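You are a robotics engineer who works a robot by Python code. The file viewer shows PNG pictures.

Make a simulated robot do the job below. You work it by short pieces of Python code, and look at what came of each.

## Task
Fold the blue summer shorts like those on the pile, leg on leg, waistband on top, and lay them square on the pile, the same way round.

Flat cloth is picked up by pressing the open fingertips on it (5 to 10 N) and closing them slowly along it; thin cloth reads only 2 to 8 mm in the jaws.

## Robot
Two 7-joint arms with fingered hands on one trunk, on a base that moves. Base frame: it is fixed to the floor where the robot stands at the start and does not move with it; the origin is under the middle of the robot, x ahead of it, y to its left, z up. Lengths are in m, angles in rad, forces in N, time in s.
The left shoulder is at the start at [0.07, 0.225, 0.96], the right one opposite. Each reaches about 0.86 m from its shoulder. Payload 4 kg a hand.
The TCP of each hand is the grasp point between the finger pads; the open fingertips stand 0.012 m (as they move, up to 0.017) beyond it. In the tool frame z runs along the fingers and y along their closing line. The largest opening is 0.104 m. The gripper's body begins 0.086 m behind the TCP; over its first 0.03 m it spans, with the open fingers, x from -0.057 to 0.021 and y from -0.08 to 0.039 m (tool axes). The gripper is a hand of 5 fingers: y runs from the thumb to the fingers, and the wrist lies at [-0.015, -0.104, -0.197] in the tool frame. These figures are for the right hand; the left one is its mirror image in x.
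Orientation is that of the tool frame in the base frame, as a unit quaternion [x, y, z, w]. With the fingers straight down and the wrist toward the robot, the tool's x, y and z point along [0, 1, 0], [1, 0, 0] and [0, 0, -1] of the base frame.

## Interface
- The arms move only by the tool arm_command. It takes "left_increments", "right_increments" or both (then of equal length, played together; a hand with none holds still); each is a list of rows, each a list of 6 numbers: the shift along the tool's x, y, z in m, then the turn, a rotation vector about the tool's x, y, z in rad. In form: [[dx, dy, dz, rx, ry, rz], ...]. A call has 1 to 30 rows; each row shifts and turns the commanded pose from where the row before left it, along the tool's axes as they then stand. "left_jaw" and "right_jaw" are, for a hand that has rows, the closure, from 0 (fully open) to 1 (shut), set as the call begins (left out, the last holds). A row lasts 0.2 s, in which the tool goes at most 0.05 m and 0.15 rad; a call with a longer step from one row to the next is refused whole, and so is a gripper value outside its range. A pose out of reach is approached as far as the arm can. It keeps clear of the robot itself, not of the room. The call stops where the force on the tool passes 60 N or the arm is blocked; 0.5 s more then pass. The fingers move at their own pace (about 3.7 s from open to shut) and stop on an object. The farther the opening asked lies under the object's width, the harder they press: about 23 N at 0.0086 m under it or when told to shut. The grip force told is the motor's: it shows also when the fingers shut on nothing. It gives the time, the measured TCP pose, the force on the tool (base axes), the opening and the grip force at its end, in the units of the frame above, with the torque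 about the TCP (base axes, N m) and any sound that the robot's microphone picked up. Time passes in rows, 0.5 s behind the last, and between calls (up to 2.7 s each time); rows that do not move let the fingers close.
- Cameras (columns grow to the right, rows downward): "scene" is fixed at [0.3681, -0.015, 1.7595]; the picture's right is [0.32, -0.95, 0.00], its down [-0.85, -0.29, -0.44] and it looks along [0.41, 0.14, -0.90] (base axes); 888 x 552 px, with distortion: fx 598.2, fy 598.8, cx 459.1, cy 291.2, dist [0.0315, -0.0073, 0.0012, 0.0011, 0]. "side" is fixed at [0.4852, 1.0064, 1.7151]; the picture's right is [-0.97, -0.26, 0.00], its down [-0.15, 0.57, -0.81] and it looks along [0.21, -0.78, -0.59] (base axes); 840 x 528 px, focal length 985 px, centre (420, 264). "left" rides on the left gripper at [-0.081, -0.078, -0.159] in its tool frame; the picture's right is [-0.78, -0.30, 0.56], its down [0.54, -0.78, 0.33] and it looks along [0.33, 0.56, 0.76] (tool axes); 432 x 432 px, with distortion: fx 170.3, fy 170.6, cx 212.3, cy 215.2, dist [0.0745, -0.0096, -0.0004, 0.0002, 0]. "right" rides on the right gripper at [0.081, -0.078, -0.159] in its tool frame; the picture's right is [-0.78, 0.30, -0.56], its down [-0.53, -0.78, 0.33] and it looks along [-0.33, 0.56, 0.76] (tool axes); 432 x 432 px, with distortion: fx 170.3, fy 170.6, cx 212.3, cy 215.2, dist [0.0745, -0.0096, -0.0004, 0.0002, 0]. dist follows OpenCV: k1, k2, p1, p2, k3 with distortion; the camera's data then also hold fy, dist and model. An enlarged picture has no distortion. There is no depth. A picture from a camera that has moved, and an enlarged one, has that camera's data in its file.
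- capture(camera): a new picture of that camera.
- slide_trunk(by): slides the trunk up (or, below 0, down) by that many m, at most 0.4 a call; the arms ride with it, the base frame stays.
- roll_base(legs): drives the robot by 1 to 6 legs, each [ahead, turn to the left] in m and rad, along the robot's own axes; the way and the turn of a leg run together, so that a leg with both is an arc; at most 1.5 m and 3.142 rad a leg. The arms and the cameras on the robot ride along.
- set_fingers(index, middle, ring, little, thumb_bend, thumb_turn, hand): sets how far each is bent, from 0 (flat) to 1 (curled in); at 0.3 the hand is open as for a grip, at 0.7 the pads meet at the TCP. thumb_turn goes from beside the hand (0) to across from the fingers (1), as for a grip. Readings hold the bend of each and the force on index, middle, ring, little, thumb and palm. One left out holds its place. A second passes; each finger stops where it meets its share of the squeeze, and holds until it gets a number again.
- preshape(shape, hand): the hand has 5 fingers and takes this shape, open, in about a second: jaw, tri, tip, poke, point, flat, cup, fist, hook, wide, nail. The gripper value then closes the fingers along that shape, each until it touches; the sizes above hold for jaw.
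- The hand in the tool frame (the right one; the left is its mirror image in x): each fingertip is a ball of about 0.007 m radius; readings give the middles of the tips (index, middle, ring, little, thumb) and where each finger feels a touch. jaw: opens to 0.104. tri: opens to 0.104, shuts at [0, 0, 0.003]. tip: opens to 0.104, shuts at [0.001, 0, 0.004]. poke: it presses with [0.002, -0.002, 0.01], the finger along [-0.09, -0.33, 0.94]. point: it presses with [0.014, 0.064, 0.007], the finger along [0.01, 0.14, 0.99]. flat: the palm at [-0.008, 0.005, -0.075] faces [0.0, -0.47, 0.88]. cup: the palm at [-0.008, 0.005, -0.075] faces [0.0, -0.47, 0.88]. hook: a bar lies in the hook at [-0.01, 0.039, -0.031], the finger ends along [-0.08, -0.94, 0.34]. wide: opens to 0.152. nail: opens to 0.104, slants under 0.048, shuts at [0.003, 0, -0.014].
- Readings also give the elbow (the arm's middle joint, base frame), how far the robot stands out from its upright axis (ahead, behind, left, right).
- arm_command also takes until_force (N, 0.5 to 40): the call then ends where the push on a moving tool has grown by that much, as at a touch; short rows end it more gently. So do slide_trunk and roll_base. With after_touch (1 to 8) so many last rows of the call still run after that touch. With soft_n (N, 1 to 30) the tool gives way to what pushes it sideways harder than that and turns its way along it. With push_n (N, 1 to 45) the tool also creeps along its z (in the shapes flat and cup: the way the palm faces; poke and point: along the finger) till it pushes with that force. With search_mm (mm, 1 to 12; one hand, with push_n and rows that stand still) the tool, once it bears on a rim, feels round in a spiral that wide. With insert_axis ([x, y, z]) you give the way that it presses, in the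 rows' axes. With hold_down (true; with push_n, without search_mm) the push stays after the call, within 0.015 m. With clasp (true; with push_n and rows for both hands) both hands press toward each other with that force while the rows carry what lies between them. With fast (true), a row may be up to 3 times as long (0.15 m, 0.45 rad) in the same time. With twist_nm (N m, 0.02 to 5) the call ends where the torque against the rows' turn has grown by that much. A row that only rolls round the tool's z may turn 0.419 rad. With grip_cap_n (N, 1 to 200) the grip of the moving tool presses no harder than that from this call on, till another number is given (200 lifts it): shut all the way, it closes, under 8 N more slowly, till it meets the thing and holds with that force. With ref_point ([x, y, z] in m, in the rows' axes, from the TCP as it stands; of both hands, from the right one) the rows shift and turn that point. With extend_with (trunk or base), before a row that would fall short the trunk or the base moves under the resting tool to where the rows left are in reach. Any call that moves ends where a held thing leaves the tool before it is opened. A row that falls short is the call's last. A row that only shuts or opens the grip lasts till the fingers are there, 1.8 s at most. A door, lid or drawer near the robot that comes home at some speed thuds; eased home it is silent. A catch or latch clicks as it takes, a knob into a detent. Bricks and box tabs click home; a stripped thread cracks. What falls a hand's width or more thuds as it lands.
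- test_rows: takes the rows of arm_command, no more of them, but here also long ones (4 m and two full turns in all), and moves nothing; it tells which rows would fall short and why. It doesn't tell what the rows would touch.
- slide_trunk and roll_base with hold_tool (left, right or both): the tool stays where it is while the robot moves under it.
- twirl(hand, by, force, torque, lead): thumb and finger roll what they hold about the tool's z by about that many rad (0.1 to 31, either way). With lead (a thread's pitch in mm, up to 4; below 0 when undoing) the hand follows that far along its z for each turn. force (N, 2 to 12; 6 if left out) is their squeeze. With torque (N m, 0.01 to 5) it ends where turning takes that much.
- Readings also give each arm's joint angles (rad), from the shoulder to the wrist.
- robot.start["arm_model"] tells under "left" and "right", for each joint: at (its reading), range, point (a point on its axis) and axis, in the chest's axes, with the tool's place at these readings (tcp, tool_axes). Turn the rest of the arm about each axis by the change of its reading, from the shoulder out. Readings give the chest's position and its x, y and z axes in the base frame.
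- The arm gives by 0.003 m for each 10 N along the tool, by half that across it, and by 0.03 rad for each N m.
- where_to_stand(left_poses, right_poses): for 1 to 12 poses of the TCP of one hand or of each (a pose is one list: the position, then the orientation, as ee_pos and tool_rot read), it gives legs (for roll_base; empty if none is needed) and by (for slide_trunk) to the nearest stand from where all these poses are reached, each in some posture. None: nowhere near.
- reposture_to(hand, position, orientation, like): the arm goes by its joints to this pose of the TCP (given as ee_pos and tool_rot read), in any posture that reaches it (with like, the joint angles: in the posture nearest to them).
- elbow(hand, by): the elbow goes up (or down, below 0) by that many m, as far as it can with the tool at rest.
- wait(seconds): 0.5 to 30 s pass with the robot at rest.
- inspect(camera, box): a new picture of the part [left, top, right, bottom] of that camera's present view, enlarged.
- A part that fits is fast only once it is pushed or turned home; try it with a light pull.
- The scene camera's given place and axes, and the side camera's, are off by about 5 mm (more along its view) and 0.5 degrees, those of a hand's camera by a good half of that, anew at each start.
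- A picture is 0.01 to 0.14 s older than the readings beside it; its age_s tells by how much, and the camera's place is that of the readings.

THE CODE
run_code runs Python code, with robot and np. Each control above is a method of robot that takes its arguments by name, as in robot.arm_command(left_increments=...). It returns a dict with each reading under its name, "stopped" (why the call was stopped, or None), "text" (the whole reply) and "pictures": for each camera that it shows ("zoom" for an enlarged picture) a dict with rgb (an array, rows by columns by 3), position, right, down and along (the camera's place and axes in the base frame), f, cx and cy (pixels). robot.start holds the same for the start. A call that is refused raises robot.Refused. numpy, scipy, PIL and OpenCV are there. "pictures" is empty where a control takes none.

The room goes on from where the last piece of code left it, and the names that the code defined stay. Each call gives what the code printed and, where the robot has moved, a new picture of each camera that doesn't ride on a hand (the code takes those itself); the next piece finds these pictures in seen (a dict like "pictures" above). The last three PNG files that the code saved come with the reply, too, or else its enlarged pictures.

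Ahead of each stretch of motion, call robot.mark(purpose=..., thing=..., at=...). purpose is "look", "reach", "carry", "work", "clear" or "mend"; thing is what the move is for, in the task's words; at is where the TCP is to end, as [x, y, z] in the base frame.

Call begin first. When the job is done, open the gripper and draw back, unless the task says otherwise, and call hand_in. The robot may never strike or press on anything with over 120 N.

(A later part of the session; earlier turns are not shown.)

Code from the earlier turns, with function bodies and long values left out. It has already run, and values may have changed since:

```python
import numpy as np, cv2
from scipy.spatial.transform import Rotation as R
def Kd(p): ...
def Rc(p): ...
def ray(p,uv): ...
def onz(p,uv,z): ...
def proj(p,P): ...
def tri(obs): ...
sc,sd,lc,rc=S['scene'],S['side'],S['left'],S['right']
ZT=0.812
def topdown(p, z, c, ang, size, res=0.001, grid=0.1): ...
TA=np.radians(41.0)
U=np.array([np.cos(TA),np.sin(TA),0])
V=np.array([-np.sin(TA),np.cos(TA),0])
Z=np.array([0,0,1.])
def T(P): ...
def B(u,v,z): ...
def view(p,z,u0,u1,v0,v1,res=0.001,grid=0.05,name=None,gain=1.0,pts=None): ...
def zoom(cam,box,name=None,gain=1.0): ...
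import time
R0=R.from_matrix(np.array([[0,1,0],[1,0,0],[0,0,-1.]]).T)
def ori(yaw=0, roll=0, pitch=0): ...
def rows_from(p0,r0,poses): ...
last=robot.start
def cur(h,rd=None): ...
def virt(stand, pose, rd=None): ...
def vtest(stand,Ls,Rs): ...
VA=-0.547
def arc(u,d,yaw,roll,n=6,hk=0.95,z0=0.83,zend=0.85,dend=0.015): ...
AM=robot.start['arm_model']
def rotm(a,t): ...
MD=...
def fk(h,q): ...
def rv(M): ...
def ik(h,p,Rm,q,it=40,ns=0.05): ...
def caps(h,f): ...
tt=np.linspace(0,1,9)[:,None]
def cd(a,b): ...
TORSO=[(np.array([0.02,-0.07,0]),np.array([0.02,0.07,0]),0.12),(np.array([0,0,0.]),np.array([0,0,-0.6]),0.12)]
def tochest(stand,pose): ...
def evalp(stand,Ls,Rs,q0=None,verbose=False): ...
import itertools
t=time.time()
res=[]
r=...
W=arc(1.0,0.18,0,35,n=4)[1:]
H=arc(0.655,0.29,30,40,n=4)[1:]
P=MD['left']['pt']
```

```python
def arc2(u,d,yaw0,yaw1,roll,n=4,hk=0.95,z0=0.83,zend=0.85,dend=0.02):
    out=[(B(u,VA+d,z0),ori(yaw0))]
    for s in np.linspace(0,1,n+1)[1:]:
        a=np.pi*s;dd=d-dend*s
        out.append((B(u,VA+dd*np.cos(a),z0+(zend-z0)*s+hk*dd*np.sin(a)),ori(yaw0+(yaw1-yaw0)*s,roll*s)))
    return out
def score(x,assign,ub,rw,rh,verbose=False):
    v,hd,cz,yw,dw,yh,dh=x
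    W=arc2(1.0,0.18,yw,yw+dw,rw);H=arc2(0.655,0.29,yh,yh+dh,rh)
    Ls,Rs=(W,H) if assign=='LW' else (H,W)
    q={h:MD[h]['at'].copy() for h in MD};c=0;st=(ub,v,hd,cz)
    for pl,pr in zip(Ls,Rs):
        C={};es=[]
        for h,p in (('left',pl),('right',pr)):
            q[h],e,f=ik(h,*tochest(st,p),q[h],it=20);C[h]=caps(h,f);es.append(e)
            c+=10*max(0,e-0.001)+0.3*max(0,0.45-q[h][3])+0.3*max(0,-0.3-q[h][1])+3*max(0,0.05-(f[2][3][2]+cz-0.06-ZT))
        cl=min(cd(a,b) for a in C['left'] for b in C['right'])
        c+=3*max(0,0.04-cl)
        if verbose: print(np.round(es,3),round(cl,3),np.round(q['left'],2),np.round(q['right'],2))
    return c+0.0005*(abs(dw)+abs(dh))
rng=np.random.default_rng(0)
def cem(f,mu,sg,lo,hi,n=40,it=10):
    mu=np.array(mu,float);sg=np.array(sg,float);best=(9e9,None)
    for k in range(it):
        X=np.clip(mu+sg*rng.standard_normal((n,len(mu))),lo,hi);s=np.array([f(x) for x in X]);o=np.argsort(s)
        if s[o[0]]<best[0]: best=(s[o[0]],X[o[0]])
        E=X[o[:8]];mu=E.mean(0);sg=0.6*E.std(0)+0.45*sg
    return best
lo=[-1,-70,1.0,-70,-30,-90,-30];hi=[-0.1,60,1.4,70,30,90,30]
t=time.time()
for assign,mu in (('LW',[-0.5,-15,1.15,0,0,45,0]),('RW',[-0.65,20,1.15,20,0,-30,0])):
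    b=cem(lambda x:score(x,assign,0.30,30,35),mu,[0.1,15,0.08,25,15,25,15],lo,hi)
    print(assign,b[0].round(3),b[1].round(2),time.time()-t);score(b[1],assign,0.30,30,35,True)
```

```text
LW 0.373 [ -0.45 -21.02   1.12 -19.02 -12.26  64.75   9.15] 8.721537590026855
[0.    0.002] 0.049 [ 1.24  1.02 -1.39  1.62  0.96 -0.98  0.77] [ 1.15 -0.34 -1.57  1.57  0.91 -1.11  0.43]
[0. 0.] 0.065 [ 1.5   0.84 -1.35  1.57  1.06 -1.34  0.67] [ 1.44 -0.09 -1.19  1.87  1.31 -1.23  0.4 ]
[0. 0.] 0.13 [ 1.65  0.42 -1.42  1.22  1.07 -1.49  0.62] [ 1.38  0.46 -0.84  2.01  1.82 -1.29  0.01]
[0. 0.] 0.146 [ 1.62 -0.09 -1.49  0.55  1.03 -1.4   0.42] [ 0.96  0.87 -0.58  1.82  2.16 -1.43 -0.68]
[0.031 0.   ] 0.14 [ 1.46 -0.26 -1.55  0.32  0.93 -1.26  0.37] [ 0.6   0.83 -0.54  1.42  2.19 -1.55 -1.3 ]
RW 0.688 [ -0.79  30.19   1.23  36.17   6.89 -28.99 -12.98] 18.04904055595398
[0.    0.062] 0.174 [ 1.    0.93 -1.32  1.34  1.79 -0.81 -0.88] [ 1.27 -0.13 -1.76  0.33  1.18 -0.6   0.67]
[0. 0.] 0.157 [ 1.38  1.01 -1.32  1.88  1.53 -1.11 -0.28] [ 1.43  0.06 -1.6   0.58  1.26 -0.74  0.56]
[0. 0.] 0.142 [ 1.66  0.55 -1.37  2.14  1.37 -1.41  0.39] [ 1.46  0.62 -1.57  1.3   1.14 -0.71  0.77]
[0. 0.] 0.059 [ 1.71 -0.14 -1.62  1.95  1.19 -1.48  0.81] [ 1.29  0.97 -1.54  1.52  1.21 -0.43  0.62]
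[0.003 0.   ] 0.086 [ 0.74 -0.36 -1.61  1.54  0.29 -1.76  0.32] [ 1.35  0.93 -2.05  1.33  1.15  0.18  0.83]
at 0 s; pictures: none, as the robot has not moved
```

```python
def pl(p): return [float(x) for x in np.r_[p[0],p[1].as_quat()]]
def endstand(legs,rd=None):
    x,y,h=(rd or last)['robot x, y, heading']
    for a,t in legs:
        if abs(t)<1e-6: x+=a*np.cos(h);y+=a*np.sin(h)
        else: x+=a/t*(np.sin(h+t)-np.sin(h));y+=-a/t*(np.cos(h+t)-np.cos(h))
        h+=t
    q=T([x,y,0]);return round(q[0],3),round(q[1],3),round(np.degrees(h-TA),1)
for u in (1.05,1.15,1.25,1.35):
    try:
        r=robot.where_to_stand(left_poses=[pl((B(u,-0.45,0.83),ori(0)))],right_poses=[pl((B(u,-0.75,0.83),ori(0)))])
        print(u,{k:v for k,v in r.items() if k!='pictures'}); 
        if r.get('legs') is not None: print(endstand(r['legs']))
    except Exception as e: print(u,e)
W=arc2(1.0,0.18,-10,-10,25);H=arc2(0.655,0.29,60,60,35)
r=robot.where_to_stand(left_poses=[pl(p) for p in W],right_poses=[pl(p) for p in H]);print(r['text'], r.get('legs') and endstand(r['legs']))
```

```text
1.05 {'stopped': None, 'text': 'legs: [[0.0, 0.124], [0.6047, 0.0], [0.0, 0.138]]\nby: 0.1', 'legs': [[0.0, 0.124], [0.6047, 0.0], [0.0, 0.138]], 'by': 0.1}
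(np.float64(0.502), np.float64(-0.335), np.float64(-25.7))
1.15 {'stopped': None, 'text': 'legs: [[0.675, 0.0], [0.0, 0.524]]\nby: 0.1', 'legs': [[0.675, 0.0], [0.0, 0.524]], 'by': 0.1}
(np.float64(0.51), np.float64(-0.44), np.float64(-10.7))
1.25 {'stopped': None, 'text': 'legs: [[0.0, -0.099], [0.7537, 0.0], [0.0, 0.623]]\nby: 0.1', 'legs': [[0.0, -0.099], [0.7537, 0.0], [0.0, 0.623]], 'by': 0.1}
(np.float64(0.518), np.float64(-0.546), np.float64(-10.7))
1.35 {'stopped': None, 'text': 'legs: None\nby: None', 'legs': None, 'by': None}
legs: None
by: None None
at 0 s; pictures: scene, side
```

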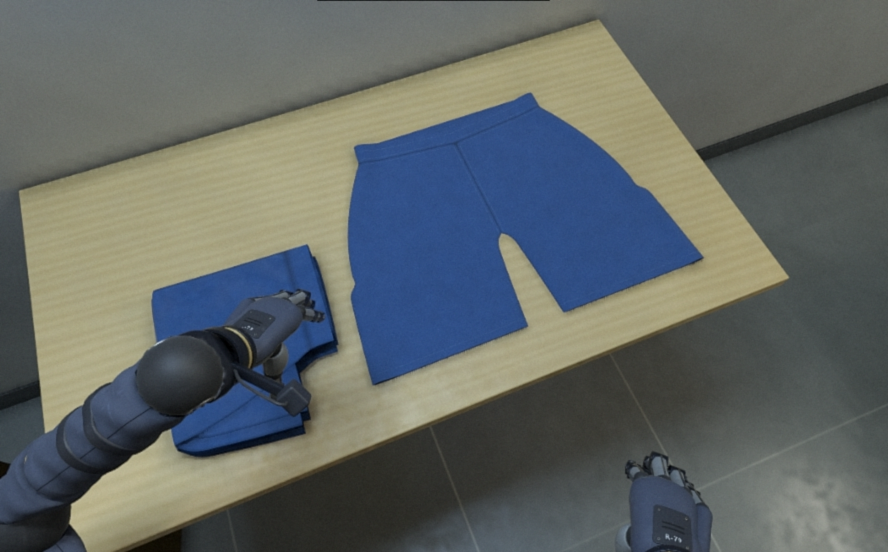

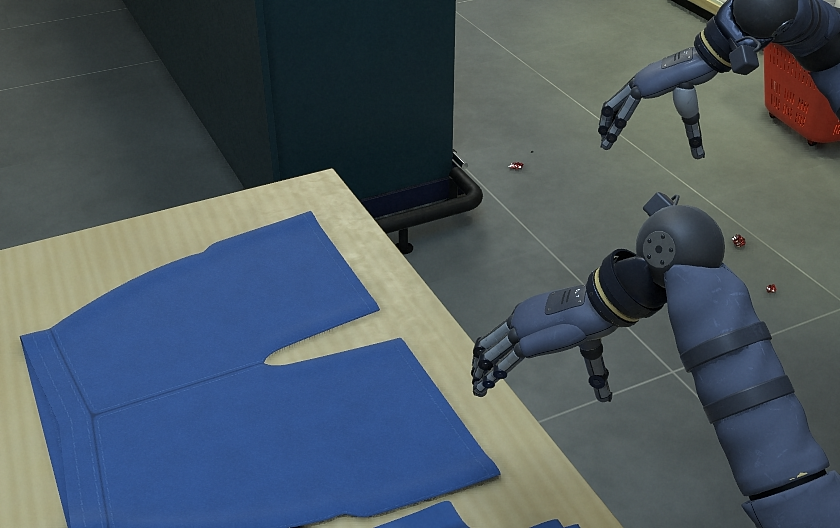

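```python
for uv in [(0,350),(0,380),(0,405),(0,431),(25,431)]:
    print(uv,[np.round(onz(rc,uv,z),3).tolist() for z in (0.2,0.5,0.8)])
for uv in [(431,380),(431,405),(431,431)]:
    print(uv,[np.round(onz(lc,uv,z),3).tolist() for z in (0.2,0.5,0.8)])
zoom('right',[0,310,120,432],'a.png',2.0)
# probe own-body clearance with the right fingers pointing at the trunk
for z in (0.65,0.8,0.95):
    for x in (0.25,0.2,0.15,0.1):
        rr=R.from_rotvec(Z*np.radians(100))*R.from_rotvec([0,-np.radians(30),0])*R0
        r=robot.test_rows(right_increments=rows_from(*cur('right'),[(np.array([0.33,-0.05,z]),rr),(np.array([x,-0.0,z]),rr)]))
        print(z,x,r['text'].split('\n')[0][:130])
```

```text
(0, 350) [[0.195, 0.018, 0.2], [0.257, -0.012, 0.5], [0.32, -0.042, 0.8]]
(0, 380) [[0.13, -0.039, 0.2], [0.211, -0.052, 0.5], [0.293, -0.066, 0.8]]
(0, 405) [[0.079, -0.083, 0.2], [0.175, -0.084, 0.5], [0.272, -0.084, 0.8]]
(0, 431) [[0.029, -0.127, 0.2], [0.14, -0.114, 0.5], [0.251, -0.102, 0.8]]
(25, 431) [[0.033, -0.189, 0.2], [0.143, -0.158, 0.5], [0.253, -0.128, 0.8]]
(431, 380) [[0.207, 0.138, 0.2], [0.289, 0.155, 0.5], [0.371, 0.172, 0.8]]
(431, 405) [[0.159, 0.181, 0.2], [0.256, 0.185, 0.5], [0.352, 0.189, 0.8]]
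(431, 431) [[0.111, 0.223, 0.2], [0.223, 0.214, 0.5], [0.334, 0.205, 0.8]]
0.65 0.25 every row is in reach
0.65 0.2 every row is in reach
0.65 0.15 right hand would fall short: row 2 (row 2: joint 4 at its end (1 is at the shoulder); short by 0.005 m and 0.0 rad; the last pose 
0.65 0.1 right hand would fall short: row 2 (row 2: joint 4 at its end (1 is at the shoulder); short by 0.059 m and 0.0 rad; the last pose 
0.8 0.25 every row is in reach
0.8 0.2 right hand would fall short: row 2 (row 2: joint 4 at its end (1 is at the shoulder); short by 0.059 m and 0.0 rad; the last pose 
0.8 0.15 right hand would fall short: row 2 (row 2: joint 4 at its end (1 is at the shoulder); short by 0.109 m and 0.0 rad; the last pose 
0.8 0.1 right hand would fall short: row 2 (row 2: joint 4 at its end (1 is at the shoulder); short by 0.159 m and 0.0 rad; the last pose 
0.95 0.25 every row is in reach
0.95 0.2 right hand would fall short: row 2 (row 2: joint 4 at its end (1 is at the shoulder); short by 0.033 m and 0.0 rad; the last pose 
0.95 0.15 right hand would fall short: row 2 (row 2: joint 4 at its end (1 is at the shoulder); short by 0.084 m and 0.0 rad; the last pose 
0.95 0.1 right hand would fall short: row 2 (row 2: joint 4 at its end (1 is at the shoulder); short by 0.136 m and 0.0 rad; the last pose
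at 0 s; pictures: scene, side, a.png
```

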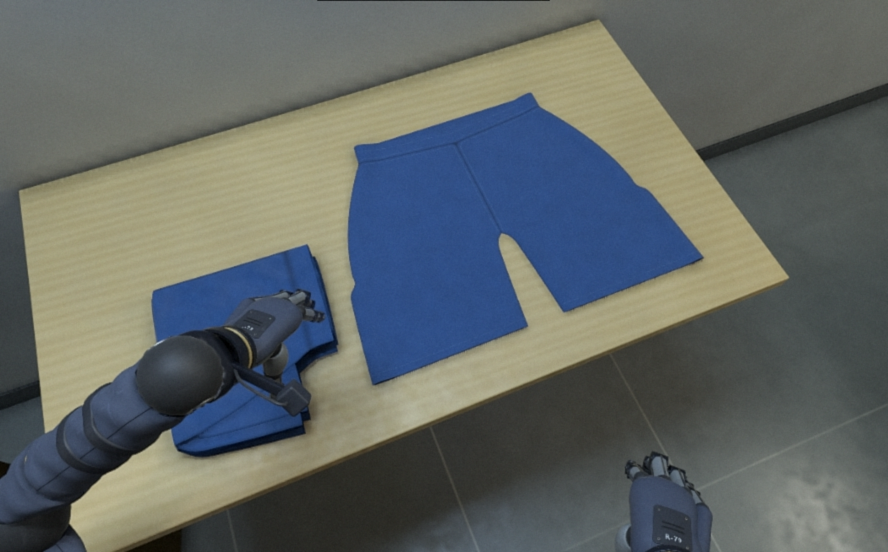

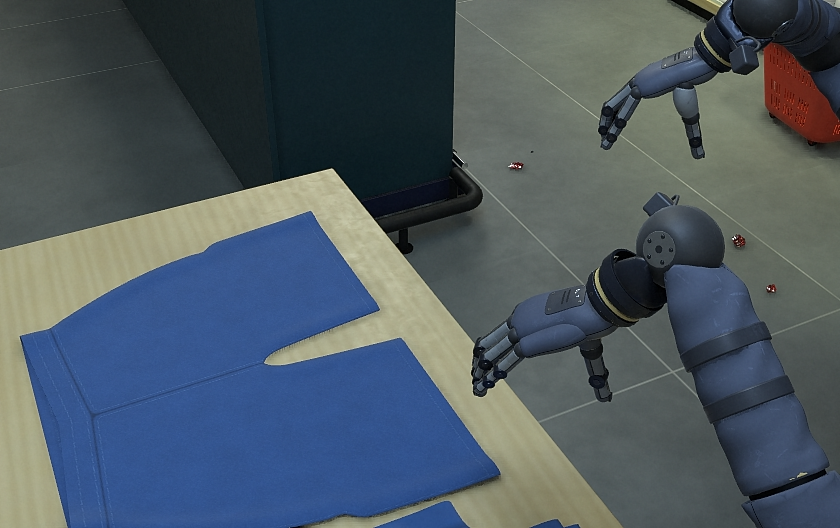

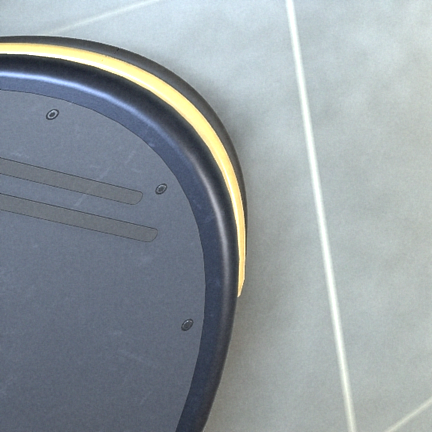

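```python
for z in (0.55,0.6):
    for x in (0.14,0.11,0.08,0.05):
        rr=R.from_rotvec(Z*np.radians(120))*R0
        r=robot.test_rows(right_increments=rows_from(*cur('right'),[(np.array([0.3,-0.05,z]),rr),(np.array([x+0.02,-0.04,z]),rr)]))
        print(z,x,r['text'].split('\n')[0][:130], r.get('right fingertips at the last pose, as now bent (base frame)')[1])
t=time.time()
for ub,rw in ((0.33,30),(0.33,20),(0.31,15)):
    b=cem(lambda x:score(x,'LW',ub,rw,35),[-0.45,-20,1.12,-20,-5,60,0],[0.05,10,0.05,20,10,20,10],lo,hi,n=40,it=10)
    print(ub,rw,b[0].round(3),b[1].round(2),time.time()-t);score(b[1],'LW',ub,rw,35,True)
```

```text
0.55 0.14 every row is in reach [0.141, 0.017, 0.546]
0.55 0.11 every row is in reach [0.111, 0.017, 0.546]
0.55 0.08 every row is in reach [0.081, 0.017, 0.546]
0.55 0.05 right hand would fall short: row 2 (row 2: the arm would meet the robot's body; short by 0.03 m and 0.0 rad; the last pose is in r [0.051, 0.017, 0.546]
0.6 0.14 every row is in reach [0.141, 0.017, 0.596]
0.6 0.11 right hand would fall short: row 2 (row 2: joint 4 at its end (1 is at the shoulder); short by 0.012 m and 0.0 rad; the last pose  [0.111, 0.017, 0.596]
0.6 0.08 right hand would fall short: row 2 (row 2: joint 4 at its end (1 is at the shoulder); short by 0.044 m and 0.0 rad; the last pose  [0.08, 0.017, 0.596]
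0.6 0.05 right hand would fall short: row 2 (row 2: joint 4 at its end (1 is at the shoulder); short by 0.075 m and 0.0 rad; the last pose  [0.05, 0.017, 0.596]
0.33 30 0.116 [ -0.44 -26.77   1.13 -26.5   -6.49  68.67  14.44] 8.281414985656738
[0.    0.003] 0.062 [ 1.18  1.22 -1.41  1.78  0.96 -0.88  0.76] [ 0.99 -0.37 -1.57  1.61  0.87 -1.16  0.27]
[0. 0.] 0.055 [ 1.44  1.04 -1.33  1.77  1.08 -1.33  0.68] [ 1.36 -0.15 -1.19  1.9   1.33 -1.25  0.27]
[0. 0.] 0.148 [ 1.61  0.6  -1.4   1.46  1.07 -1.53  0.69] [ 1.32  0.39 -0.83  2.01  1.87 -1.34 -0.15]
[0. 0.] 0.145 [ 1.6   0.16 -1.51  0.94  1.03 -1.49  0.6 ] [ 0.97  0.75 -0.61  1.76  2.18 -1.55 -0.84]
[0.003 0.   ] 0.156 [ 1.43 -0.22 -1.51  0.29  0.92 -1.29  0.37] [ 0.71  0.72 -0.66  1.3   2.18 -1.7  -1.49]
0.33 20 0.012 [ -0.44 -21.6    1.11 -32.64  -0.77  75.02   4.9 ] 16.10077929496765
[0.    0.002] 0.056 [ 1.22  1.1  -1.36  1.7   1.09 -0.91  0.52] [ 1.16 -0.31 -1.57  1.65  1.02 -1.1   0.27]
[0. 0.] 0.065 [ 1.47  0.92 -1.3   1.67  1.17 -1.29  0.54] [ 1.45 -0.06 -1.17  1.92  1.43 -1.22  0.27]
[0. 0.] 0.148 [ 1.63  0.51 -1.36  1.38  1.14 -1.45  0.6 ] [ 1.37  0.49 -0.8   2.04  1.94 -1.33 -0.11]
[0. 0.] 0.147 [ 1.61  0.1  -1.45  0.92  1.08 -1.39  0.56] [ 0.94  0.89 -0.54  1.84  2.24 -1.51 -0.78]
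[0. 0.] 0.167 [ 1.46 -0.19 -1.48  0.46  0.97 -1.23  0.44] [ 0.58  0.87 -0.52  1.45  2.23 -1.63 -1.39]
0.31 15 0.02 [-4.400e-01 -2.266e+01  1.110e+00 -2.814e+01 -5.900e+00  6.802e+01
  4.000e-02] 23.741490364074707
[0.    0.002] 0.054 [ 1.23  1.08 -1.37  1.65  1.05 -0.92  0.6 ] [ 1.15 -0.32 -1.57  1.62  0.96 -1.1   0.37]
[0. 0.] 0.074 [ 1.47  0.92 -1.3   1.62  1.14 -1.27  0.57] [ 1.45 -0.08 -1.18  1.9   1.35 -1.23  0.38]
[0. 0.] 0.147 [ 1.61  0.53 -1.35  1.33  1.13 -1.41  0.6 ] [ 1.39  0.47 -0.83  2.02  1.84 -1.3   0.02]
[0. 0.] 0.149 [ 1.59  0.14 -1.42  0.89  1.07 -1.33  0.55] [ 0.97  0.87 -0.58  1.82  2.16 -1.44 -0.64]
[0. 0.] 0.174 [ 1.45 -0.13 -1.45  0.46  1.01 -1.14  0.41] [ 0.6   0.84 -0.53  1.44  2.19 -1.52 -1.22]
at 0 s; pictures: scene, side
```

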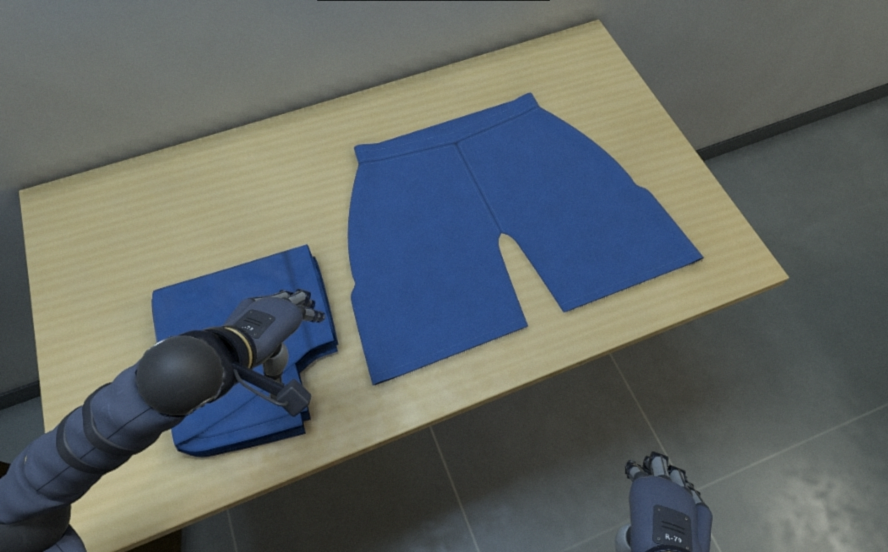

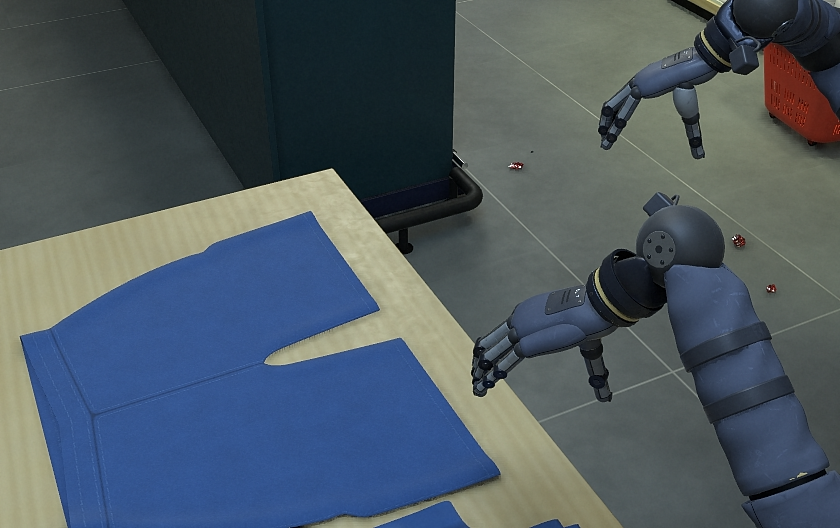

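```python
t=time.time()
for yh in (20,40,60,85):
    lo2=[-1,-70,1.1,-30,-20,yh,-10];hi2=[-0.1,60,1.4,30,20,yh,10]
    b=cem(lambda x:score(x,'LW',0.36,30,40),[-0.45,-20,1.15,-15,0,yh,0],[0.05,10,0.06,15,10,0.01,5],lo2,hi2,n=30,it=8)
    print(yh,b[0].round(3),b[1].round(2),time.time()-t);score(b[1],'LW',0.36,30,40,True)
def gen(st,Ls,Rs,verbose=False):
    q={h:MD[h]['at'].copy() for h in MD};c=0
    for k,(a,b) in enumerate(zip(Ls,Rs)):
        C={};es=[]
        for h,p in (('left',a),('right',b)):
            q[h],e,f=ik(h,*tochest(st,p),q[h],it=30 if k==0 else 20);C[h]=caps(h,f);es.append(e)
            jm=np.minimum(q[h]-MD[h]['rg'][:,0],MD[h]['rg'][:,1]-q[h])
            c+=10*max(0,e-0.001)+0.3*max(0,0.5-q[h][3])+0.3*np.maximum(0,0.15-jm).sum()+3*max(0,0.06-(f[2][3][2]+st[3]-0.06-ZT))
        cl=min(cd(a,b) for i,a in enumerate(C['left']) for j,b in enumerate(C['right']) if not(i==4 and j==4))
        c2=min(cd(a,b) for h in C for a in C[h][1:] for b in TORSO)
        c+=3*max(0,0.03-cl)+3*max(0,0.02-c2)
        if verbose: print(np.round(es,3),round(cl,3),round(c2,3),np.round(q['left'],2),np.round(q['right'],2))
    return c
def final_path(tilt=40):
    Ls=[];Rs=[]
    for v,z,p in ((-0.25,1.17,0),(-0.1,1.02,tilt*0.6),(0.04,0.875,tilt),(0.12,0.9,tilt)):
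        Ls.append((B(0.85,v,z),ori(-90,0,p)));Rs.append((B(0.635,v,z),ori(-90,0,p)))
    return Ls,Rs
for tilt in (40,20):
    Ls,Rs=final_path(tilt)
    b=cem(lambda x:gen((x[0],x[1],x[2],x[3]),Ls,Rs),[0.3,0.25,-60,1.2],[0.05,0.15,20,0.08],[0.1,-0.3,-110,1.1],[0.36,0.6,0,1.4],n=30,it=8)
    print('final',tilt,b[0].round(3),b[1].round(2));gen(b[1],Ls,Rs,True)
```

```text
20 0.047 [ -0.41 -44.78   1.31 -23.37 -16.68  20.    -1.32] 5.519373178482056
[0.    0.002] 0.175 [ 0.89  1.37 -1.77  1.73  0.17 -0.57  1.76] [-0.   -0.34 -1.57  1.35 -0.29 -1.11  0.49]
[0.    0.001] 0.035 [ 1.16  1.42 -1.64  1.96  0.67 -0.95  1.19] [ 0.71 -0.25 -1.58  2.01  0.37 -1.5   0.89]
[0. 0.] 0.15 [ 1.28  1.04 -1.52  1.78  0.83 -1.31  1.02] [ 0.9   0.3  -1.1   2.24  1.   -1.31  0.64]
[0. 0.] 0.149 [ 1.27  0.6  -1.54  1.29  0.85 -1.34  0.87] [ 0.78  0.67 -0.94  1.8   1.63 -1.04 -0.18]
[0. 0.] 0.171 [ 1.14  0.21 -1.55  0.62  0.85 -1.14  0.6 ] [ 0.65  0.43 -0.85  0.95  1.91 -1.19 -0.95]
40 0.065 [ -0.43 -35.71   1.29 -14.55  -9.44  40.    -1.22] 10.71239686012268
[0.    0.002] 0.156 [ 0.91  1.25 -1.64  1.73  0.35 -0.74  1.58] [ 0.2  -0.33 -1.57  1.41  0.01 -1.12  0.31]
[0. 0.] 0.038 [ 1.16  1.22 -1.53  1.93  0.67 -1.16  1.25] [ 0.7  -0.19 -1.44  2.04  0.5  -1.44  0.59]
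[0. 0.] 0.143 [ 1.31  0.82 -1.49  1.71  0.78 -1.48  1.15] [ 0.8   0.36 -0.93  2.29  1.15 -1.32  0.33]
[0. 0.] 0.151 [ 1.31  0.37 -1.55  1.18  0.77 -1.47  1.04] [ 0.58  0.76 -0.68  1.88  1.79 -1.16 -0.5 ]
[0. 0.] 0.162 [ 1.16 -0.1  -1.57  0.34  0.72 -1.19  0.77] [ 0.5   0.54 -0.65  1.08  1.97 -1.36 -1.2 ]
60 0.011 [ -0.39 -34.25   1.17 -30.    -8.58  60.     5.  ] 15.488911867141724
[0.    0.001] 0.084 [ 1.1   1.34 -1.49  1.91  0.78 -0.8   0.98] [ 0.7  -0.3  -1.57  1.75  0.6  -1.29  0.24]
[0. 0.] 0.064 [ 1.36  1.17 -1.36  1.93  1.02 -1.28  0.81] [ 1.11 -0.14 -1.18  2.08  1.12 -1.39  0.37]
[0. 0.] 0.147 [ 1.54  0.73 -1.4   1.61  1.04 -1.53  0.78] [ 1.12  0.4  -0.75  2.11  1.76 -1.37 -0.05]
[0. 0.] 0.144 [ 1.53  0.28 -1.5   1.09  1.02 -1.49  0.67] [ 0.85  0.7  -0.55  1.7   2.1  -1.55 -0.76]
[0. 0.] 0.161 [ 1.38 -0.08 -1.55  0.45  0.96 -1.31  0.44] [ 0.73  0.62 -0.68  1.07  2.15 -1.71 -1.41]
85 0.025 [ -0.43 -28.27   1.15 -26.34   1.43  85.     4.06] 20.238964796066284
[0.    0.002] 0.087 [ 1.15  1.26 -1.45  1.9   0.84 -0.88  0.92] [ 0.94 -0.34 -1.57  1.63  1.03 -1.15 -0.09]
[0. 0.] 0.049 [ 1.41  1.07 -1.35  1.9   1.01 -1.37  0.85] [ 1.24 -0.13 -1.17  1.95  1.43 -1.27 -0.02]
[0. 0.] 0.149 [ 1.6   0.62 -1.43  1.58  1.03 -1.6   0.88] [ 1.21  0.39 -0.77  2.04  1.98 -1.39 -0.38]
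[0. 0.] 0.15 [ 1.58  0.17 -1.55  1.06  0.99 -1.56  0.82] [ 0.88  0.74 -0.56  1.73  2.26 -1.66 -1.02]
[0. 0.] 0.159 [ 1.39 -0.19 -1.54  0.45  0.81 -1.4   0.65] [ 0.85  0.8  -1.01  1.19  2.43 -1.72 -1.77]
final 40 0.25 [  0.36   0.41 -71.99   1.33]
[0. 0.] 0.069 0.207 [ 1.53  0.4  -1.22  0.59  1.38 -1.08 -0.18] [ 1.65 -0.19 -1.62  0.64  1.07 -1.34  1.21]
[0. 0.] 0.069 0.208 [ 0.86  1.08 -1.16  1.63  0.72 -0.35  0.6 ] [ 1.38 -0.18 -1.92  1.35  0.46 -1.67  2.03]
[0.    0.003] 0.072 0.036 [-0.23  0.75 -0.19  1.52 -0.17  0.25  0.83] [ 0.41 -0.33 -1.55  0.97 -0.89 -1.69  1.85]
[0.    0.004] 0.073 -0.03 [-0.57  0.79  0.05  1.71 -0.12  0.3   0.8 ] [ 0.2  -0.37 -1.5   1.08 -1.14 -1.76  1.73]
final 20 0.124 [  0.34   0.38 -64.5    1.4 ]
[0. 0.] 0.069 0.236 [ 1.45  0.25 -1.23  0.48  1.42 -0.98 -0.3 ] [ 1.63  0.02 -1.79  0.99  1.08 -1.35  1.52]
[0. 0.] 0.069 0.22 [ 0.98  0.86 -1.29  1.41  1.08 -0.48  0.18] [ 1.34 -0.09 -1.95  1.34  0.64 -1.58  2.11]
[0.    0.002] 0.071 0.067 [ 0.36  0.96 -1.04  1.4   0.59  0.03  0.4 ] [ 0.49 -0.28 -1.55  0.98 -0.44 -1.65  1.94]
[0.    0.003] 0.072 0.002 [-0.02  1.12 -0.72  1.62  0.6   0.06  0.35] [ 0.29 -0.35 -1.46  1.07 -0.69 -1.76  1.84]
at 0 s; pictures: none, as the robot has not moved
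```

```python
def arc3(u,d,yaw0,yaw1,roll,n=4,hk=0.95,z0=0.83,zend=0.85,dend=0.02):
    out=[(B(u,VA-d,z0),ori(yaw0))]
    for s in np.linspace(0,1,n+1)[1:]:
        a=np.pi*s;dd=d-dend*s
        out.append((B(u,VA-dd*np.cos(a),z0+(zend-z0)*s+hk*dd*np.sin(a)),ori(yaw0+(yaw1-yaw0)*s,-roll*s)))
    return out
def sc1(x,assign,rw,rh,verbose=False):
    ub,v,hd,cz,yw,dw,yh,dh=x
    W=arc3(1.01,0.175,yw,yw+dw,rw);H=arc3(0.635,0.285,yh,yh+dh,rh)
    Ls,Rs=(W,H) if assign=='LW' else (H,W)
    return gen((ub,v,hd,cz),Ls,Rs,verbose)+0.0005*(abs(dw)+abs(dh))+0.0003*(abs(yw)+abs(yh))
t=time.time()
for assign,mu,rw,rh in (('LW',[0.36,-0.32,-30,1.25,0,0,30,0],35,35),('LW',[0.36,-0.32,-30,1.25,0,0,60,0],35,20),('RW',[0.36,-0.68,35,1.25,15,0,-30,0],30,40)):
    b=cem(lambda x:sc1(x,assign,rw,rh),mu,[0.02,0.06,12,0.07,20,10,25,10],[0.2,-1,-70,1.1,-45,-20,-90,-25],[0.36,0,70,1.42,45,20,90,25],n=40,it=10)
    print(assign,rw,rh,b[0].round(3),b[1].round(2),time.time()-t);sc1(b[1],assign,rw,rh,True)
```

```text
LW 35 35 0.178 [  0.36  -0.27 -48.59   1.23 -40.14  10.46  61.35   9.17] 11.323606967926025
[0. 0.] 0.203 0.253 [ 1.2   0.18 -1.42  0.5   0.91 -0.75  0.7 ] [ 1.19  0.36 -1.43  0.64  2.01 -1.38 -1.79]
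[0. 0.] 0.182 0.296 [ 1.28  0.63 -1.38  1.26  0.8  -0.96  1.04] [ 1.47  0.61 -1.41  1.47  1.91 -1.38 -1.15]
[0. 0.] 0.172 0.144 [ 1.19  1.07 -1.28  1.75  0.78 -0.91  1.2 ] [ 1.69  0.38 -1.42  1.93  1.8  -1.33 -0.47]
[0. 0.] 0.072 -0.007 [ 0.89  1.43 -1.26  1.93  0.51 -0.52  1.53] [ 1.73 -0.2  -1.6   1.96  1.51 -1.26  0.09]
[0.    0.003] 0.076 0.027 [ 0.26  1.36 -0.92  1.75 -0.55 -0.3   2.52] [ 0.64 -0.37 -1.65  1.66  0.53 -1.77 -0.27]
LW 35 20 0.056 [  0.35  -0.37 -24.68   1.11 -32.09  -0.68  71.89  16.77] 21.64162826538086
[0. 0.] 0.2 0.212 [ 1.39 -0.15 -1.44  0.51  0.97 -0.95  0.67] [ 1.37  1.22 -1.57  1.7   2.12 -1.21 -1.38]
[0. 0.] 0.182 0.256 [ 1.5   0.23 -1.36  1.11  0.99 -1.11  0.85] [ 1.71  1.12 -1.36  1.92  2.18 -1.49 -0.88]
[0. 0.] 0.175 0.143 [ 1.47  0.66 -1.25  1.57  1.07 -1.08  0.89] [ 1.93  0.62 -1.27  2.03  2.19 -1.41 -0.3 ]
[0. 0.] 0.088 0.036 [ 1.24  1.05 -1.18  1.79  1.16 -0.78  0.8 ] [ 1.95  0.01 -1.42  1.93  1.94 -1.19  0.04]
[0.    0.001] 0.053 0.025 [ 0.97  1.16 -1.23  1.74  1.22 -0.32  0.67] [ 1.36 -0.29 -1.58  1.77  1.36 -1.37  0.08]
RW 30 40 0.117 [  0.34  -0.69  42.3    1.26  34.26   2.38 -67.42   3.57] 32.623934745788574
[0.002 0.   ] 0.148 0.015 [ 0.41 -0.32 -1.57  1.47  0.58 -1.15 -0.28] [ 1.28  1.37 -2.01  1.69  0.54 -0.42  1.25]
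[0. 0.] 0.071 0.014 [ 0.84 -0.18 -1.33  1.94  1.03 -1.3  -0.01] [ 1.5   1.35 -1.83  1.86  0.93 -0.91  0.87]
[0. 0.] 0.176 0.128 [ 0.95  0.29 -0.93  2.01  1.65 -1.32 -0.35] [ 1.53  0.97 -1.69  1.65  1.02 -1.24  0.86]
[0. 0.] 0.173 0.284 [ 0.83  0.53 -0.78  1.53  2.01 -1.51 -1.01] [ 1.44  0.52 -1.67  1.16  1.01 -1.29  0.78]
[0. 0.] 0.188 0.244 [ 0.91  0.3  -1.09  0.5   2.24 -1.72 -1.77] [ 1.25  0.1  -1.64  0.44  0.98 -1.14  0.53]
at 0 s; pictures: none, as the robot has not moved
```

```python
for z in (0.62,0.68,0.74,0.8):
    for yaw,pit in ((170,0),(150,20)):
        rr=R.from_rotvec(Z*np.radians(yaw))*R.from_rotvec([0,-np.radians(pit),0])*R0
        mid=R.from_rotvec(Z*np.radians(90))*R0
        r=robot.test_rows(right_increments=rows_from(*cur('right'),[(np.array([0.35,0.0,z]),mid),(np.array([0.25,0.03,z]),rr),(np.array([0.06,0.03,z]),rr)]))
        print(z,yaw,r['text'].split('\n')[0][:125], r.get('right fingertips at the last pose, as now bent (base frame)')[1])
for cz in (1.12,1.16,1.2):
    lo3=[0.3,-1,-70,cz,-50,-10,75,-10];hi3=[0.35,0,70,cz,0,15,100,10]
    b=cem(lambda x:sc1(x,'LW',35,22)-0.0003*(abs(x[4])+abs(x[6])),[0.35,-0.35,-28,cz,-35,0,88,0],[0.01,0.03,6,0.001,10,5,8,5],lo3,hi3,n=30,it=8)
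    print(cz,b[0].round(3),b[1].round(2));sc1(b[1],'LW',35,22,True)
```

```text
0.62 170 right hand would fall short: row 3 (row 3: the arm would meet the robot's body; short by 0.045 m and 0.0 rad; the last pose i [0.004, 0.051, 0.616]
0.62 150 every row is in reach [0.017, 0.068, 0.636]
0.68 170 right hand would fall short: row 3 (row 3: the arm would meet the robot's body; short by 0.105 m and 0.0 rad; the last pose i [0.004, 0.051, 0.676]
0.68 150 right hand would fall short: row 3 (row 3: the arm would meet the robot's body; short by 0.085 m and 0.0 rad; the last pose i [0.017, 0.068, 0.696]
0.74 170 right hand would fall short: row 3 (row 3: the arm would meet the robot's body; short by 0.154 m and 0.0 rad; the last pose i [0.004, 0.051, 0.736]
0.74 150 right hand would fall short: row 3 (row 3: the arm would meet the robot's body; short by 0.135 m and 0.0 rad; the last pose i [0.017, 0.068, 0.756]
0.8 170 right hand would fall short: row 3 (row 3: the arm would meet the robot's body; short by 0.156 m and 0.0 rad; the last pose i [0.004, 0.051, 0.796]
0.8 150 right hand would fall short: row 3 (row 3: the arm would meet the robot's body; short by 0.145 m and 0.0 rad; the last pose i [0.017, 0.068, 0.816]
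1.12 0.031 [  0.35  -0.35 -27.89   1.12 -40.12   2.37  93.01  -4.23]
[0. 0.] 0.203 0.219 [ 1.37 -0.1  -1.41  0.49  1.03 -0.89  0.48] [ 1.33  1.   -1.5   1.45  2.1  -1.5  -1.72]
[0. 0.] 0.184 0.266 [ 1.47  0.28 -1.34  1.11  1.03 -1.04  0.72] [ 1.67  0.96 -1.37  1.75  2.21 -1.65 -1.18]
[0. 0.] 0.174 0.164 [ 1.43  0.71 -1.23  1.57  1.1  -1.02  0.77] [ 1.89  0.55 -1.3   1.93  2.24 -1.49 -0.56]
[0. 0.] 0.088 0.044 [ 1.19  1.1  -1.16  1.79  1.2  -0.71  0.69] [ 1.92 -0.01 -1.44  1.89  1.99 -1.22 -0.14]
[0.    0.002] 0.059 0.028 [ 0.93  1.2  -1.24  1.72  1.33 -0.23  0.51] [ 1.31 -0.31 -1.58  1.75  1.33 -1.42  0.01]
1.16 0.035 [  0.35  -0.32 -35.94   1.16 -37.47   3.01  92.49  -8.54]
[0. 0.] 0.202 0.236 [ 1.31  0.04 -1.43  0.56  0.94 -0.87  0.66] [ 1.29  0.72 -1.5   1.14  2.05 -1.56 -1.88]
[0. 0.] 0.184 0.28 [ 1.41  0.43 -1.36  1.19  0.92 -1.04  0.88] [ 1.6   0.78 -1.4   1.59  2.13 -1.64 -1.32]
[0. 0.] 0.174 0.172 [ 1.35  0.87 -1.26  1.66  0.98 -1.    0.96] [ 1.8   0.47 -1.34  1.89  2.16 -1.46 -0.67]
[0. 0.] 0.092 0.029 [ 1.11  1.25 -1.22  1.87  0.99 -0.62  0.97] [ 1.84 -0.06 -1.49  1.9   1.89 -1.18 -0.18]
[0.    0.002] 0.074 0.045 [ 0.69  1.29 -1.12  1.76  0.58 -0.16  1.29] [ 1.07 -0.32 -1.58  1.74  1.1  -1.52 -0.09]
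1.2 0.043 [  0.35  -0.32 -39.11   1.2  -30.17  -1.96  91.36  -2.09]
[0. 0.] 0.2 0.24 [ 1.25  0.07 -1.45  0.55  0.83 -0.87  0.87] [ 1.24  0.58 -1.51  0.98  2.02 -1.54 -1.95]
[0. 0.] 0.184 0.286 [ 1.34  0.49 -1.38  1.24  0.82 -1.06  1.07] [ 1.53  0.7  -1.42  1.54  2.08 -1.6  -1.38]
[0. 0.] 0.177 0.17 [ 1.28  0.94 -1.28  1.71  0.86 -0.98  1.12] [ 1.72  0.41 -1.37  1.87  2.09 -1.44 -0.75]
[0. 0.] 0.096 0.029 [ 1.02  1.32 -1.25  1.89  0.81 -0.56  1.19] [ 1.73 -0.12 -1.54  1.86  1.83 -1.19 -0.28]
[0.    0.002] 0.089 0.053 [ 0.43  1.29 -0.93  1.72  0.13 -0.15  1.72] [ 0.88 -0.34 -1.58  1.63  1.01 -1.57 -0.34]
at 0 s; pictures: scene, side
```

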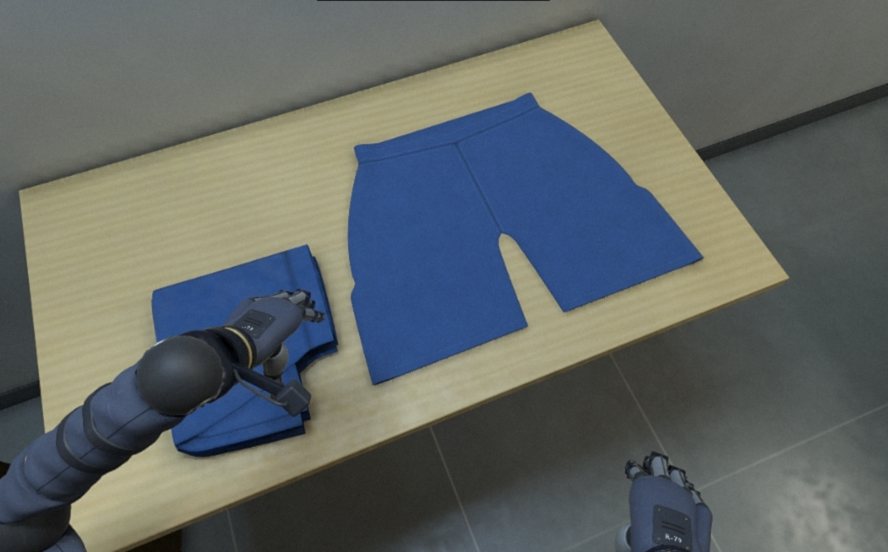

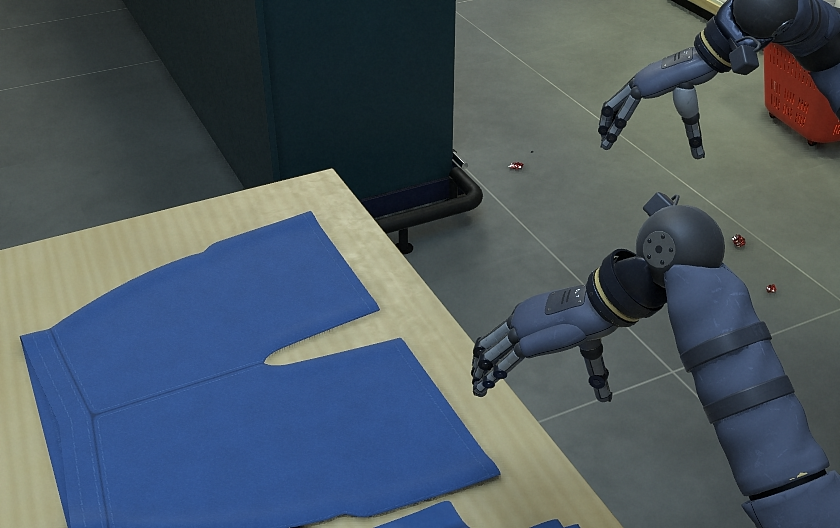

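```python
def short(r): return ' | '.join(l[:170] for l in r['text'].split('\n') if 'fingertips at' not in l)
def fold1(yw,yh,dyh,rw,rh,n=10):
    W=arc3(1.01,0.16,yw,yw+5,rw,n=n,dend=0.0);H=arc3(0.62,0.265,yh,yh+dyh,rh,n=n,dend=-0.01)
    W=[(B(1.028,-0.72,0.90),ori(yw)),(B(1.028,-0.72,0.82),ori(yw))]+W
    H=[(B(0.615,-0.83,0.90),ori(yh)),(B(0.615,-0.83,0.82),ori(yh))]+H
    return W,H
for st in [(0.35,-0.32,-37,1.17),(0.35,-0.32,-42,1.2),(0.36,-0.32,-40,1.18),(0.35,-0.34,-32,1.15)]:
    for yh,dyh,rh in ((90,0,25),(80,5,20)):
        W,H=fold1(-38,yh,dyh,35,rh)
        print(st,yh,short(vtest(st,W,H)))
```

```text
(0.35, -0.32, -37, 1.17) 90 right hand would fall short: row 13 (row 13: the arm would meet the robot's body; short by 0.076 m and 0.035 rad; no clear posture reaches the last pose from here; it doe
(0.35, -0.32, -37, 1.17) 80 every row is in reach
(0.35, -0.32, -42, 1.2) 90 right hand would fall short: row 12, 13 (row 12: the arm would meet the robot's body; short by 0.038 m and 0.017 rad; no clear posture reaches the last pose from here; it
(0.35, -0.32, -42, 1.2) 80 right hand would fall short: row 12, 13 (row 12: the arm would meet the robot's body; short by 0.004 m and 0.0 rad; no clear posture reaches the last pose from here; it d
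(0.36, -0.32, -40, 1.18) 90 right hand would fall short: row 12, 13 (row 12: the arm would meet the robot's body; short by 0.023 m and 0.017 rad; no clear posture reaches the last pose from here; it
(0.36, -0.32, -40, 1.18) 80 right hand would fall short: row 13 (row 13: the arm would meet the robot's body; short by 0.045 m and 0.017 rad; no clear posture reaches the last pose from here; it doe
(0.35, -0.34, -32, 1.15) 90 right hand would fall short: row 13 (row 13: the arm would meet the robot's body; short by 0.065 m and 0.035 rad; no clear posture reaches the last pose from here; it doe
(0.35, -0.34, -32, 1.15) 80 every row is in reach
at 0 s; pictures: scene, side
```

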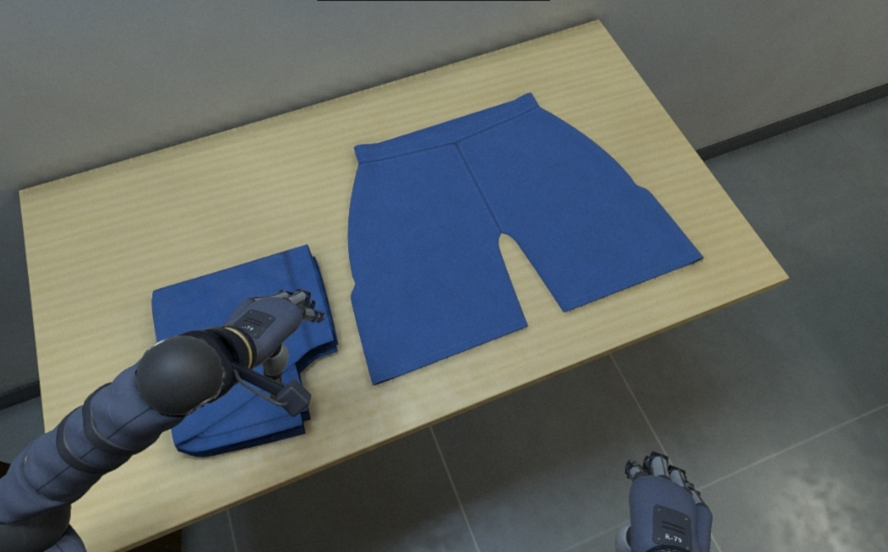

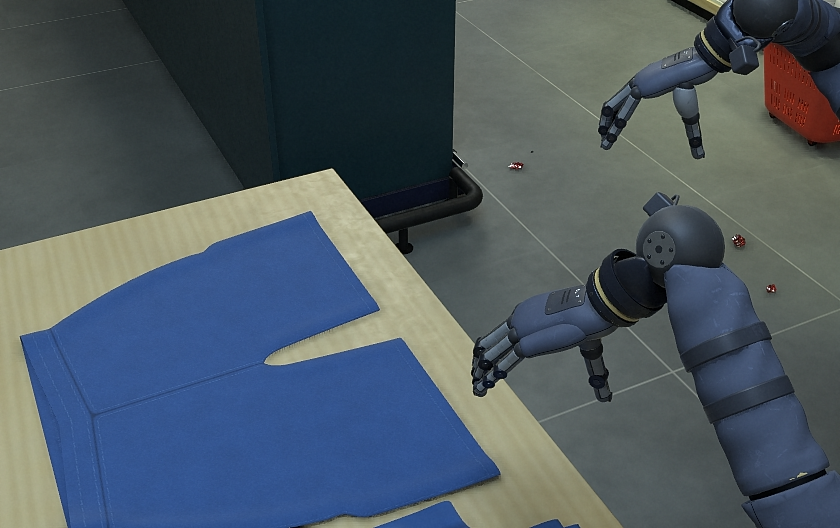

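```python
def fold1(yw,yh,dyh,rw,rh,n=8,ext=0.0):
    W=arc3(1.01,0.16,yw,yw+5,rw,n=n,dend=0.0);H=arc3(0.62,0.265,yh,yh+dyh,rh,n=n,dend=-0.01)
    W=[(B(1.028,-0.72,0.90),ori(yw)),(B(1.035,-0.728,0.82),ori(yw))]+W
    H=[(B(0.615,-0.83,0.90),ori(yh)),(B(0.615,-0.84,0.82),ori(yh))]+H
    if ext:
        for k in (1,2,3):
            W.append((W[-1][0]+V*ext/3,W[-1][1]));H.append((H[-1][0]+V*ext/3,H[-1][1]))
    return W,H
t=time.time()
for st in [(0.35,-0.30,-35,1.15),(0.35,-0.32,-30,1.13),(0.36,-0.30,-32,1.13),(0.36,-0.30,-30,1.18),(0.37,-0.29,-32,1.16),(0.34,-0.30,-38,1.13),(0.37,-0.31,-25,1.15),(0.37,-0.28,-38,1.2)]:
    for yh,dyh,rh in ((85,0,20),(65,5,15)):
        W,H=fold1(-42,yh,dyh,35,rh,ext=0.06)
        print(st,yh,short(vtest(st,W,H))[:260])
print(time.time()-t)
```

```text
(0.35, -0.3, -35, 1.15) 85 left hand would fall short: row 2 (row 2: joint 4 at its end (1 is at the shoulder); short by 0.08 m and 0.0 rad; another posture of the arm reaches the last pose; with e | right hand would fall short: row 13, 14 (row 13: the arm would meet the robot's body; s
(0.35, -0.3, -35, 1.15) 65 left hand would fall short: row 2 (row 2: joint 4 at its end (1 is at the shoulder); short by 0.08 m and 0.0 rad; another posture of the arm reaches the last pose; with e | right hand would fall short: row 14 (row 14: the arm would meet the robot's body; short
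(0.35, -0.32, -30, 1.13) 85 left hand would fall short: row 1, 2 (row 1: the arm is stretched; short by 0.008 m and 0.0 rad; another posture of the arm reaches the last pose; with extend_with the ro | right hand would fall short: row 13, 14 (row 13: the arm would meet the robot's body; s
(0.35, -0.32, -30, 1.13) 65 left hand would fall short: row 1, 2 (row 1: the arm is stretched; short by 0.008 m and 0.0 rad; another posture of the arm reaches the last pose; with extend_with the ro | right hand would fall short: row 14 (row 14: the arm would meet the robot's body; short
(0.36, -0.3, -32, 1.13) 85 left hand would fall short: row 1, 2 (row 1: the arm is stretched; short by 0.008 m and 0.0 rad; another posture of the arm reaches the last pose; with extend_with the ro | right hand would fall short: row 14 (row 14: the arm would meet the robot's body; short
(0.36, -0.3, -32, 1.13) 65 left hand would fall short: row 1, 2 (row 1: the arm is stretched; short by 0.009 m and 0.0 rad; another posture of the arm reaches the last pose; with extend_with the ro
(0.36, -0.3, -30, 1.18) 85 left hand would fall short: row 1, 2, 3 (row 1: the arm is stretched; short by 0.026 m and 0.017 rad; another posture of the arm reaches the last pose; with extend_with t | right hand would fall short: row 14 (row 14: the arm would meet the robot's body; short
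(0.36, -0.3, -30, 1.18) 65 left hand would fall short: row 1, 2, 3 (row 1: the arm is stretched; short by 0.027 m and 0.017 rad; another posture of the arm reaches the last pose; with extend_with t
(0.37, -0.29, -32, 1.16) 85 left hand would fall short: row 1, 2 (row 1: the arm is stretched; short by 0.013 m and 0.0 rad; another posture of the arm reaches the last pose; with extend_with the ro | right hand would fall short: row 14 (row 14: the arm would meet the robot's body; short
(0.37, -0.29, -32, 1.16) 65 left hand would fall short: row 1, 2 (row 1: the arm is stretched; short by 0.013 m and 0.0 rad; another posture of the arm reaches the last pose; with extend_with the ro | right hand would fall short: row 14 (row 14: the arm would meet the robot's body; short
(0.34, -0.3, -38, 1.13) 85 left hand would fall short: row 2 (row 2: the arm is stretched; short by 0.049 m and 0.0 rad; another posture of the arm reaches the last pose; with extend_with the robot | right hand would fall short: row 12, 13, 14 (row 12: the arm would meet the robot's bod
(0.34, -0.3, -38, 1.13) 65 left hand would fall short: row 2 (row 2: the arm is stretched; short by 0.049 m and 0.0 rad; another posture of the arm reaches the last pose; with extend_with the robot | right hand would fall short: row 13, 14 (row 13: the arm would meet the robot's body; s
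(0.37, -0.31, -25, 1.15) 85 left hand would fall short: row 1, 2, 3 (row 1: the arm would meet the robot's body; short by 0.032 m and 0.017 rad; another posture of the arm reaches the last pose; wit
(0.37, -0.31, -25, 1.15) 65 left hand would fall short: row 1, 2, 3 (row 1: the arm is stretched; short by 0.032 m and 0.017 rad; another posture of the arm reaches the last pose; with extend_with t
(0.37, -0.28, -38, 1.2) 85 left hand would fall short: row 2 (row 2: the arm is stretched; short by 0.07 m and 0.0 rad; another posture of the arm reaches the last pose; with extend_with the robot  | right hand would fall short: row 14 (row 14: the arm would meet the robot's body; short
(0.37, -0.28, -38, 1.2) 65 left hand would fall short: row 2 (row 2: the arm is stretched; short by 0.07 m and 0.0 rad; another posture of the arm reaches the last pose; with extend_with the robot  | right hand would fall short: row 13, 14 (row 13: the arm would meet the robot's body; s
7.818282127380371
at 0 s; pictures: scene, side
```

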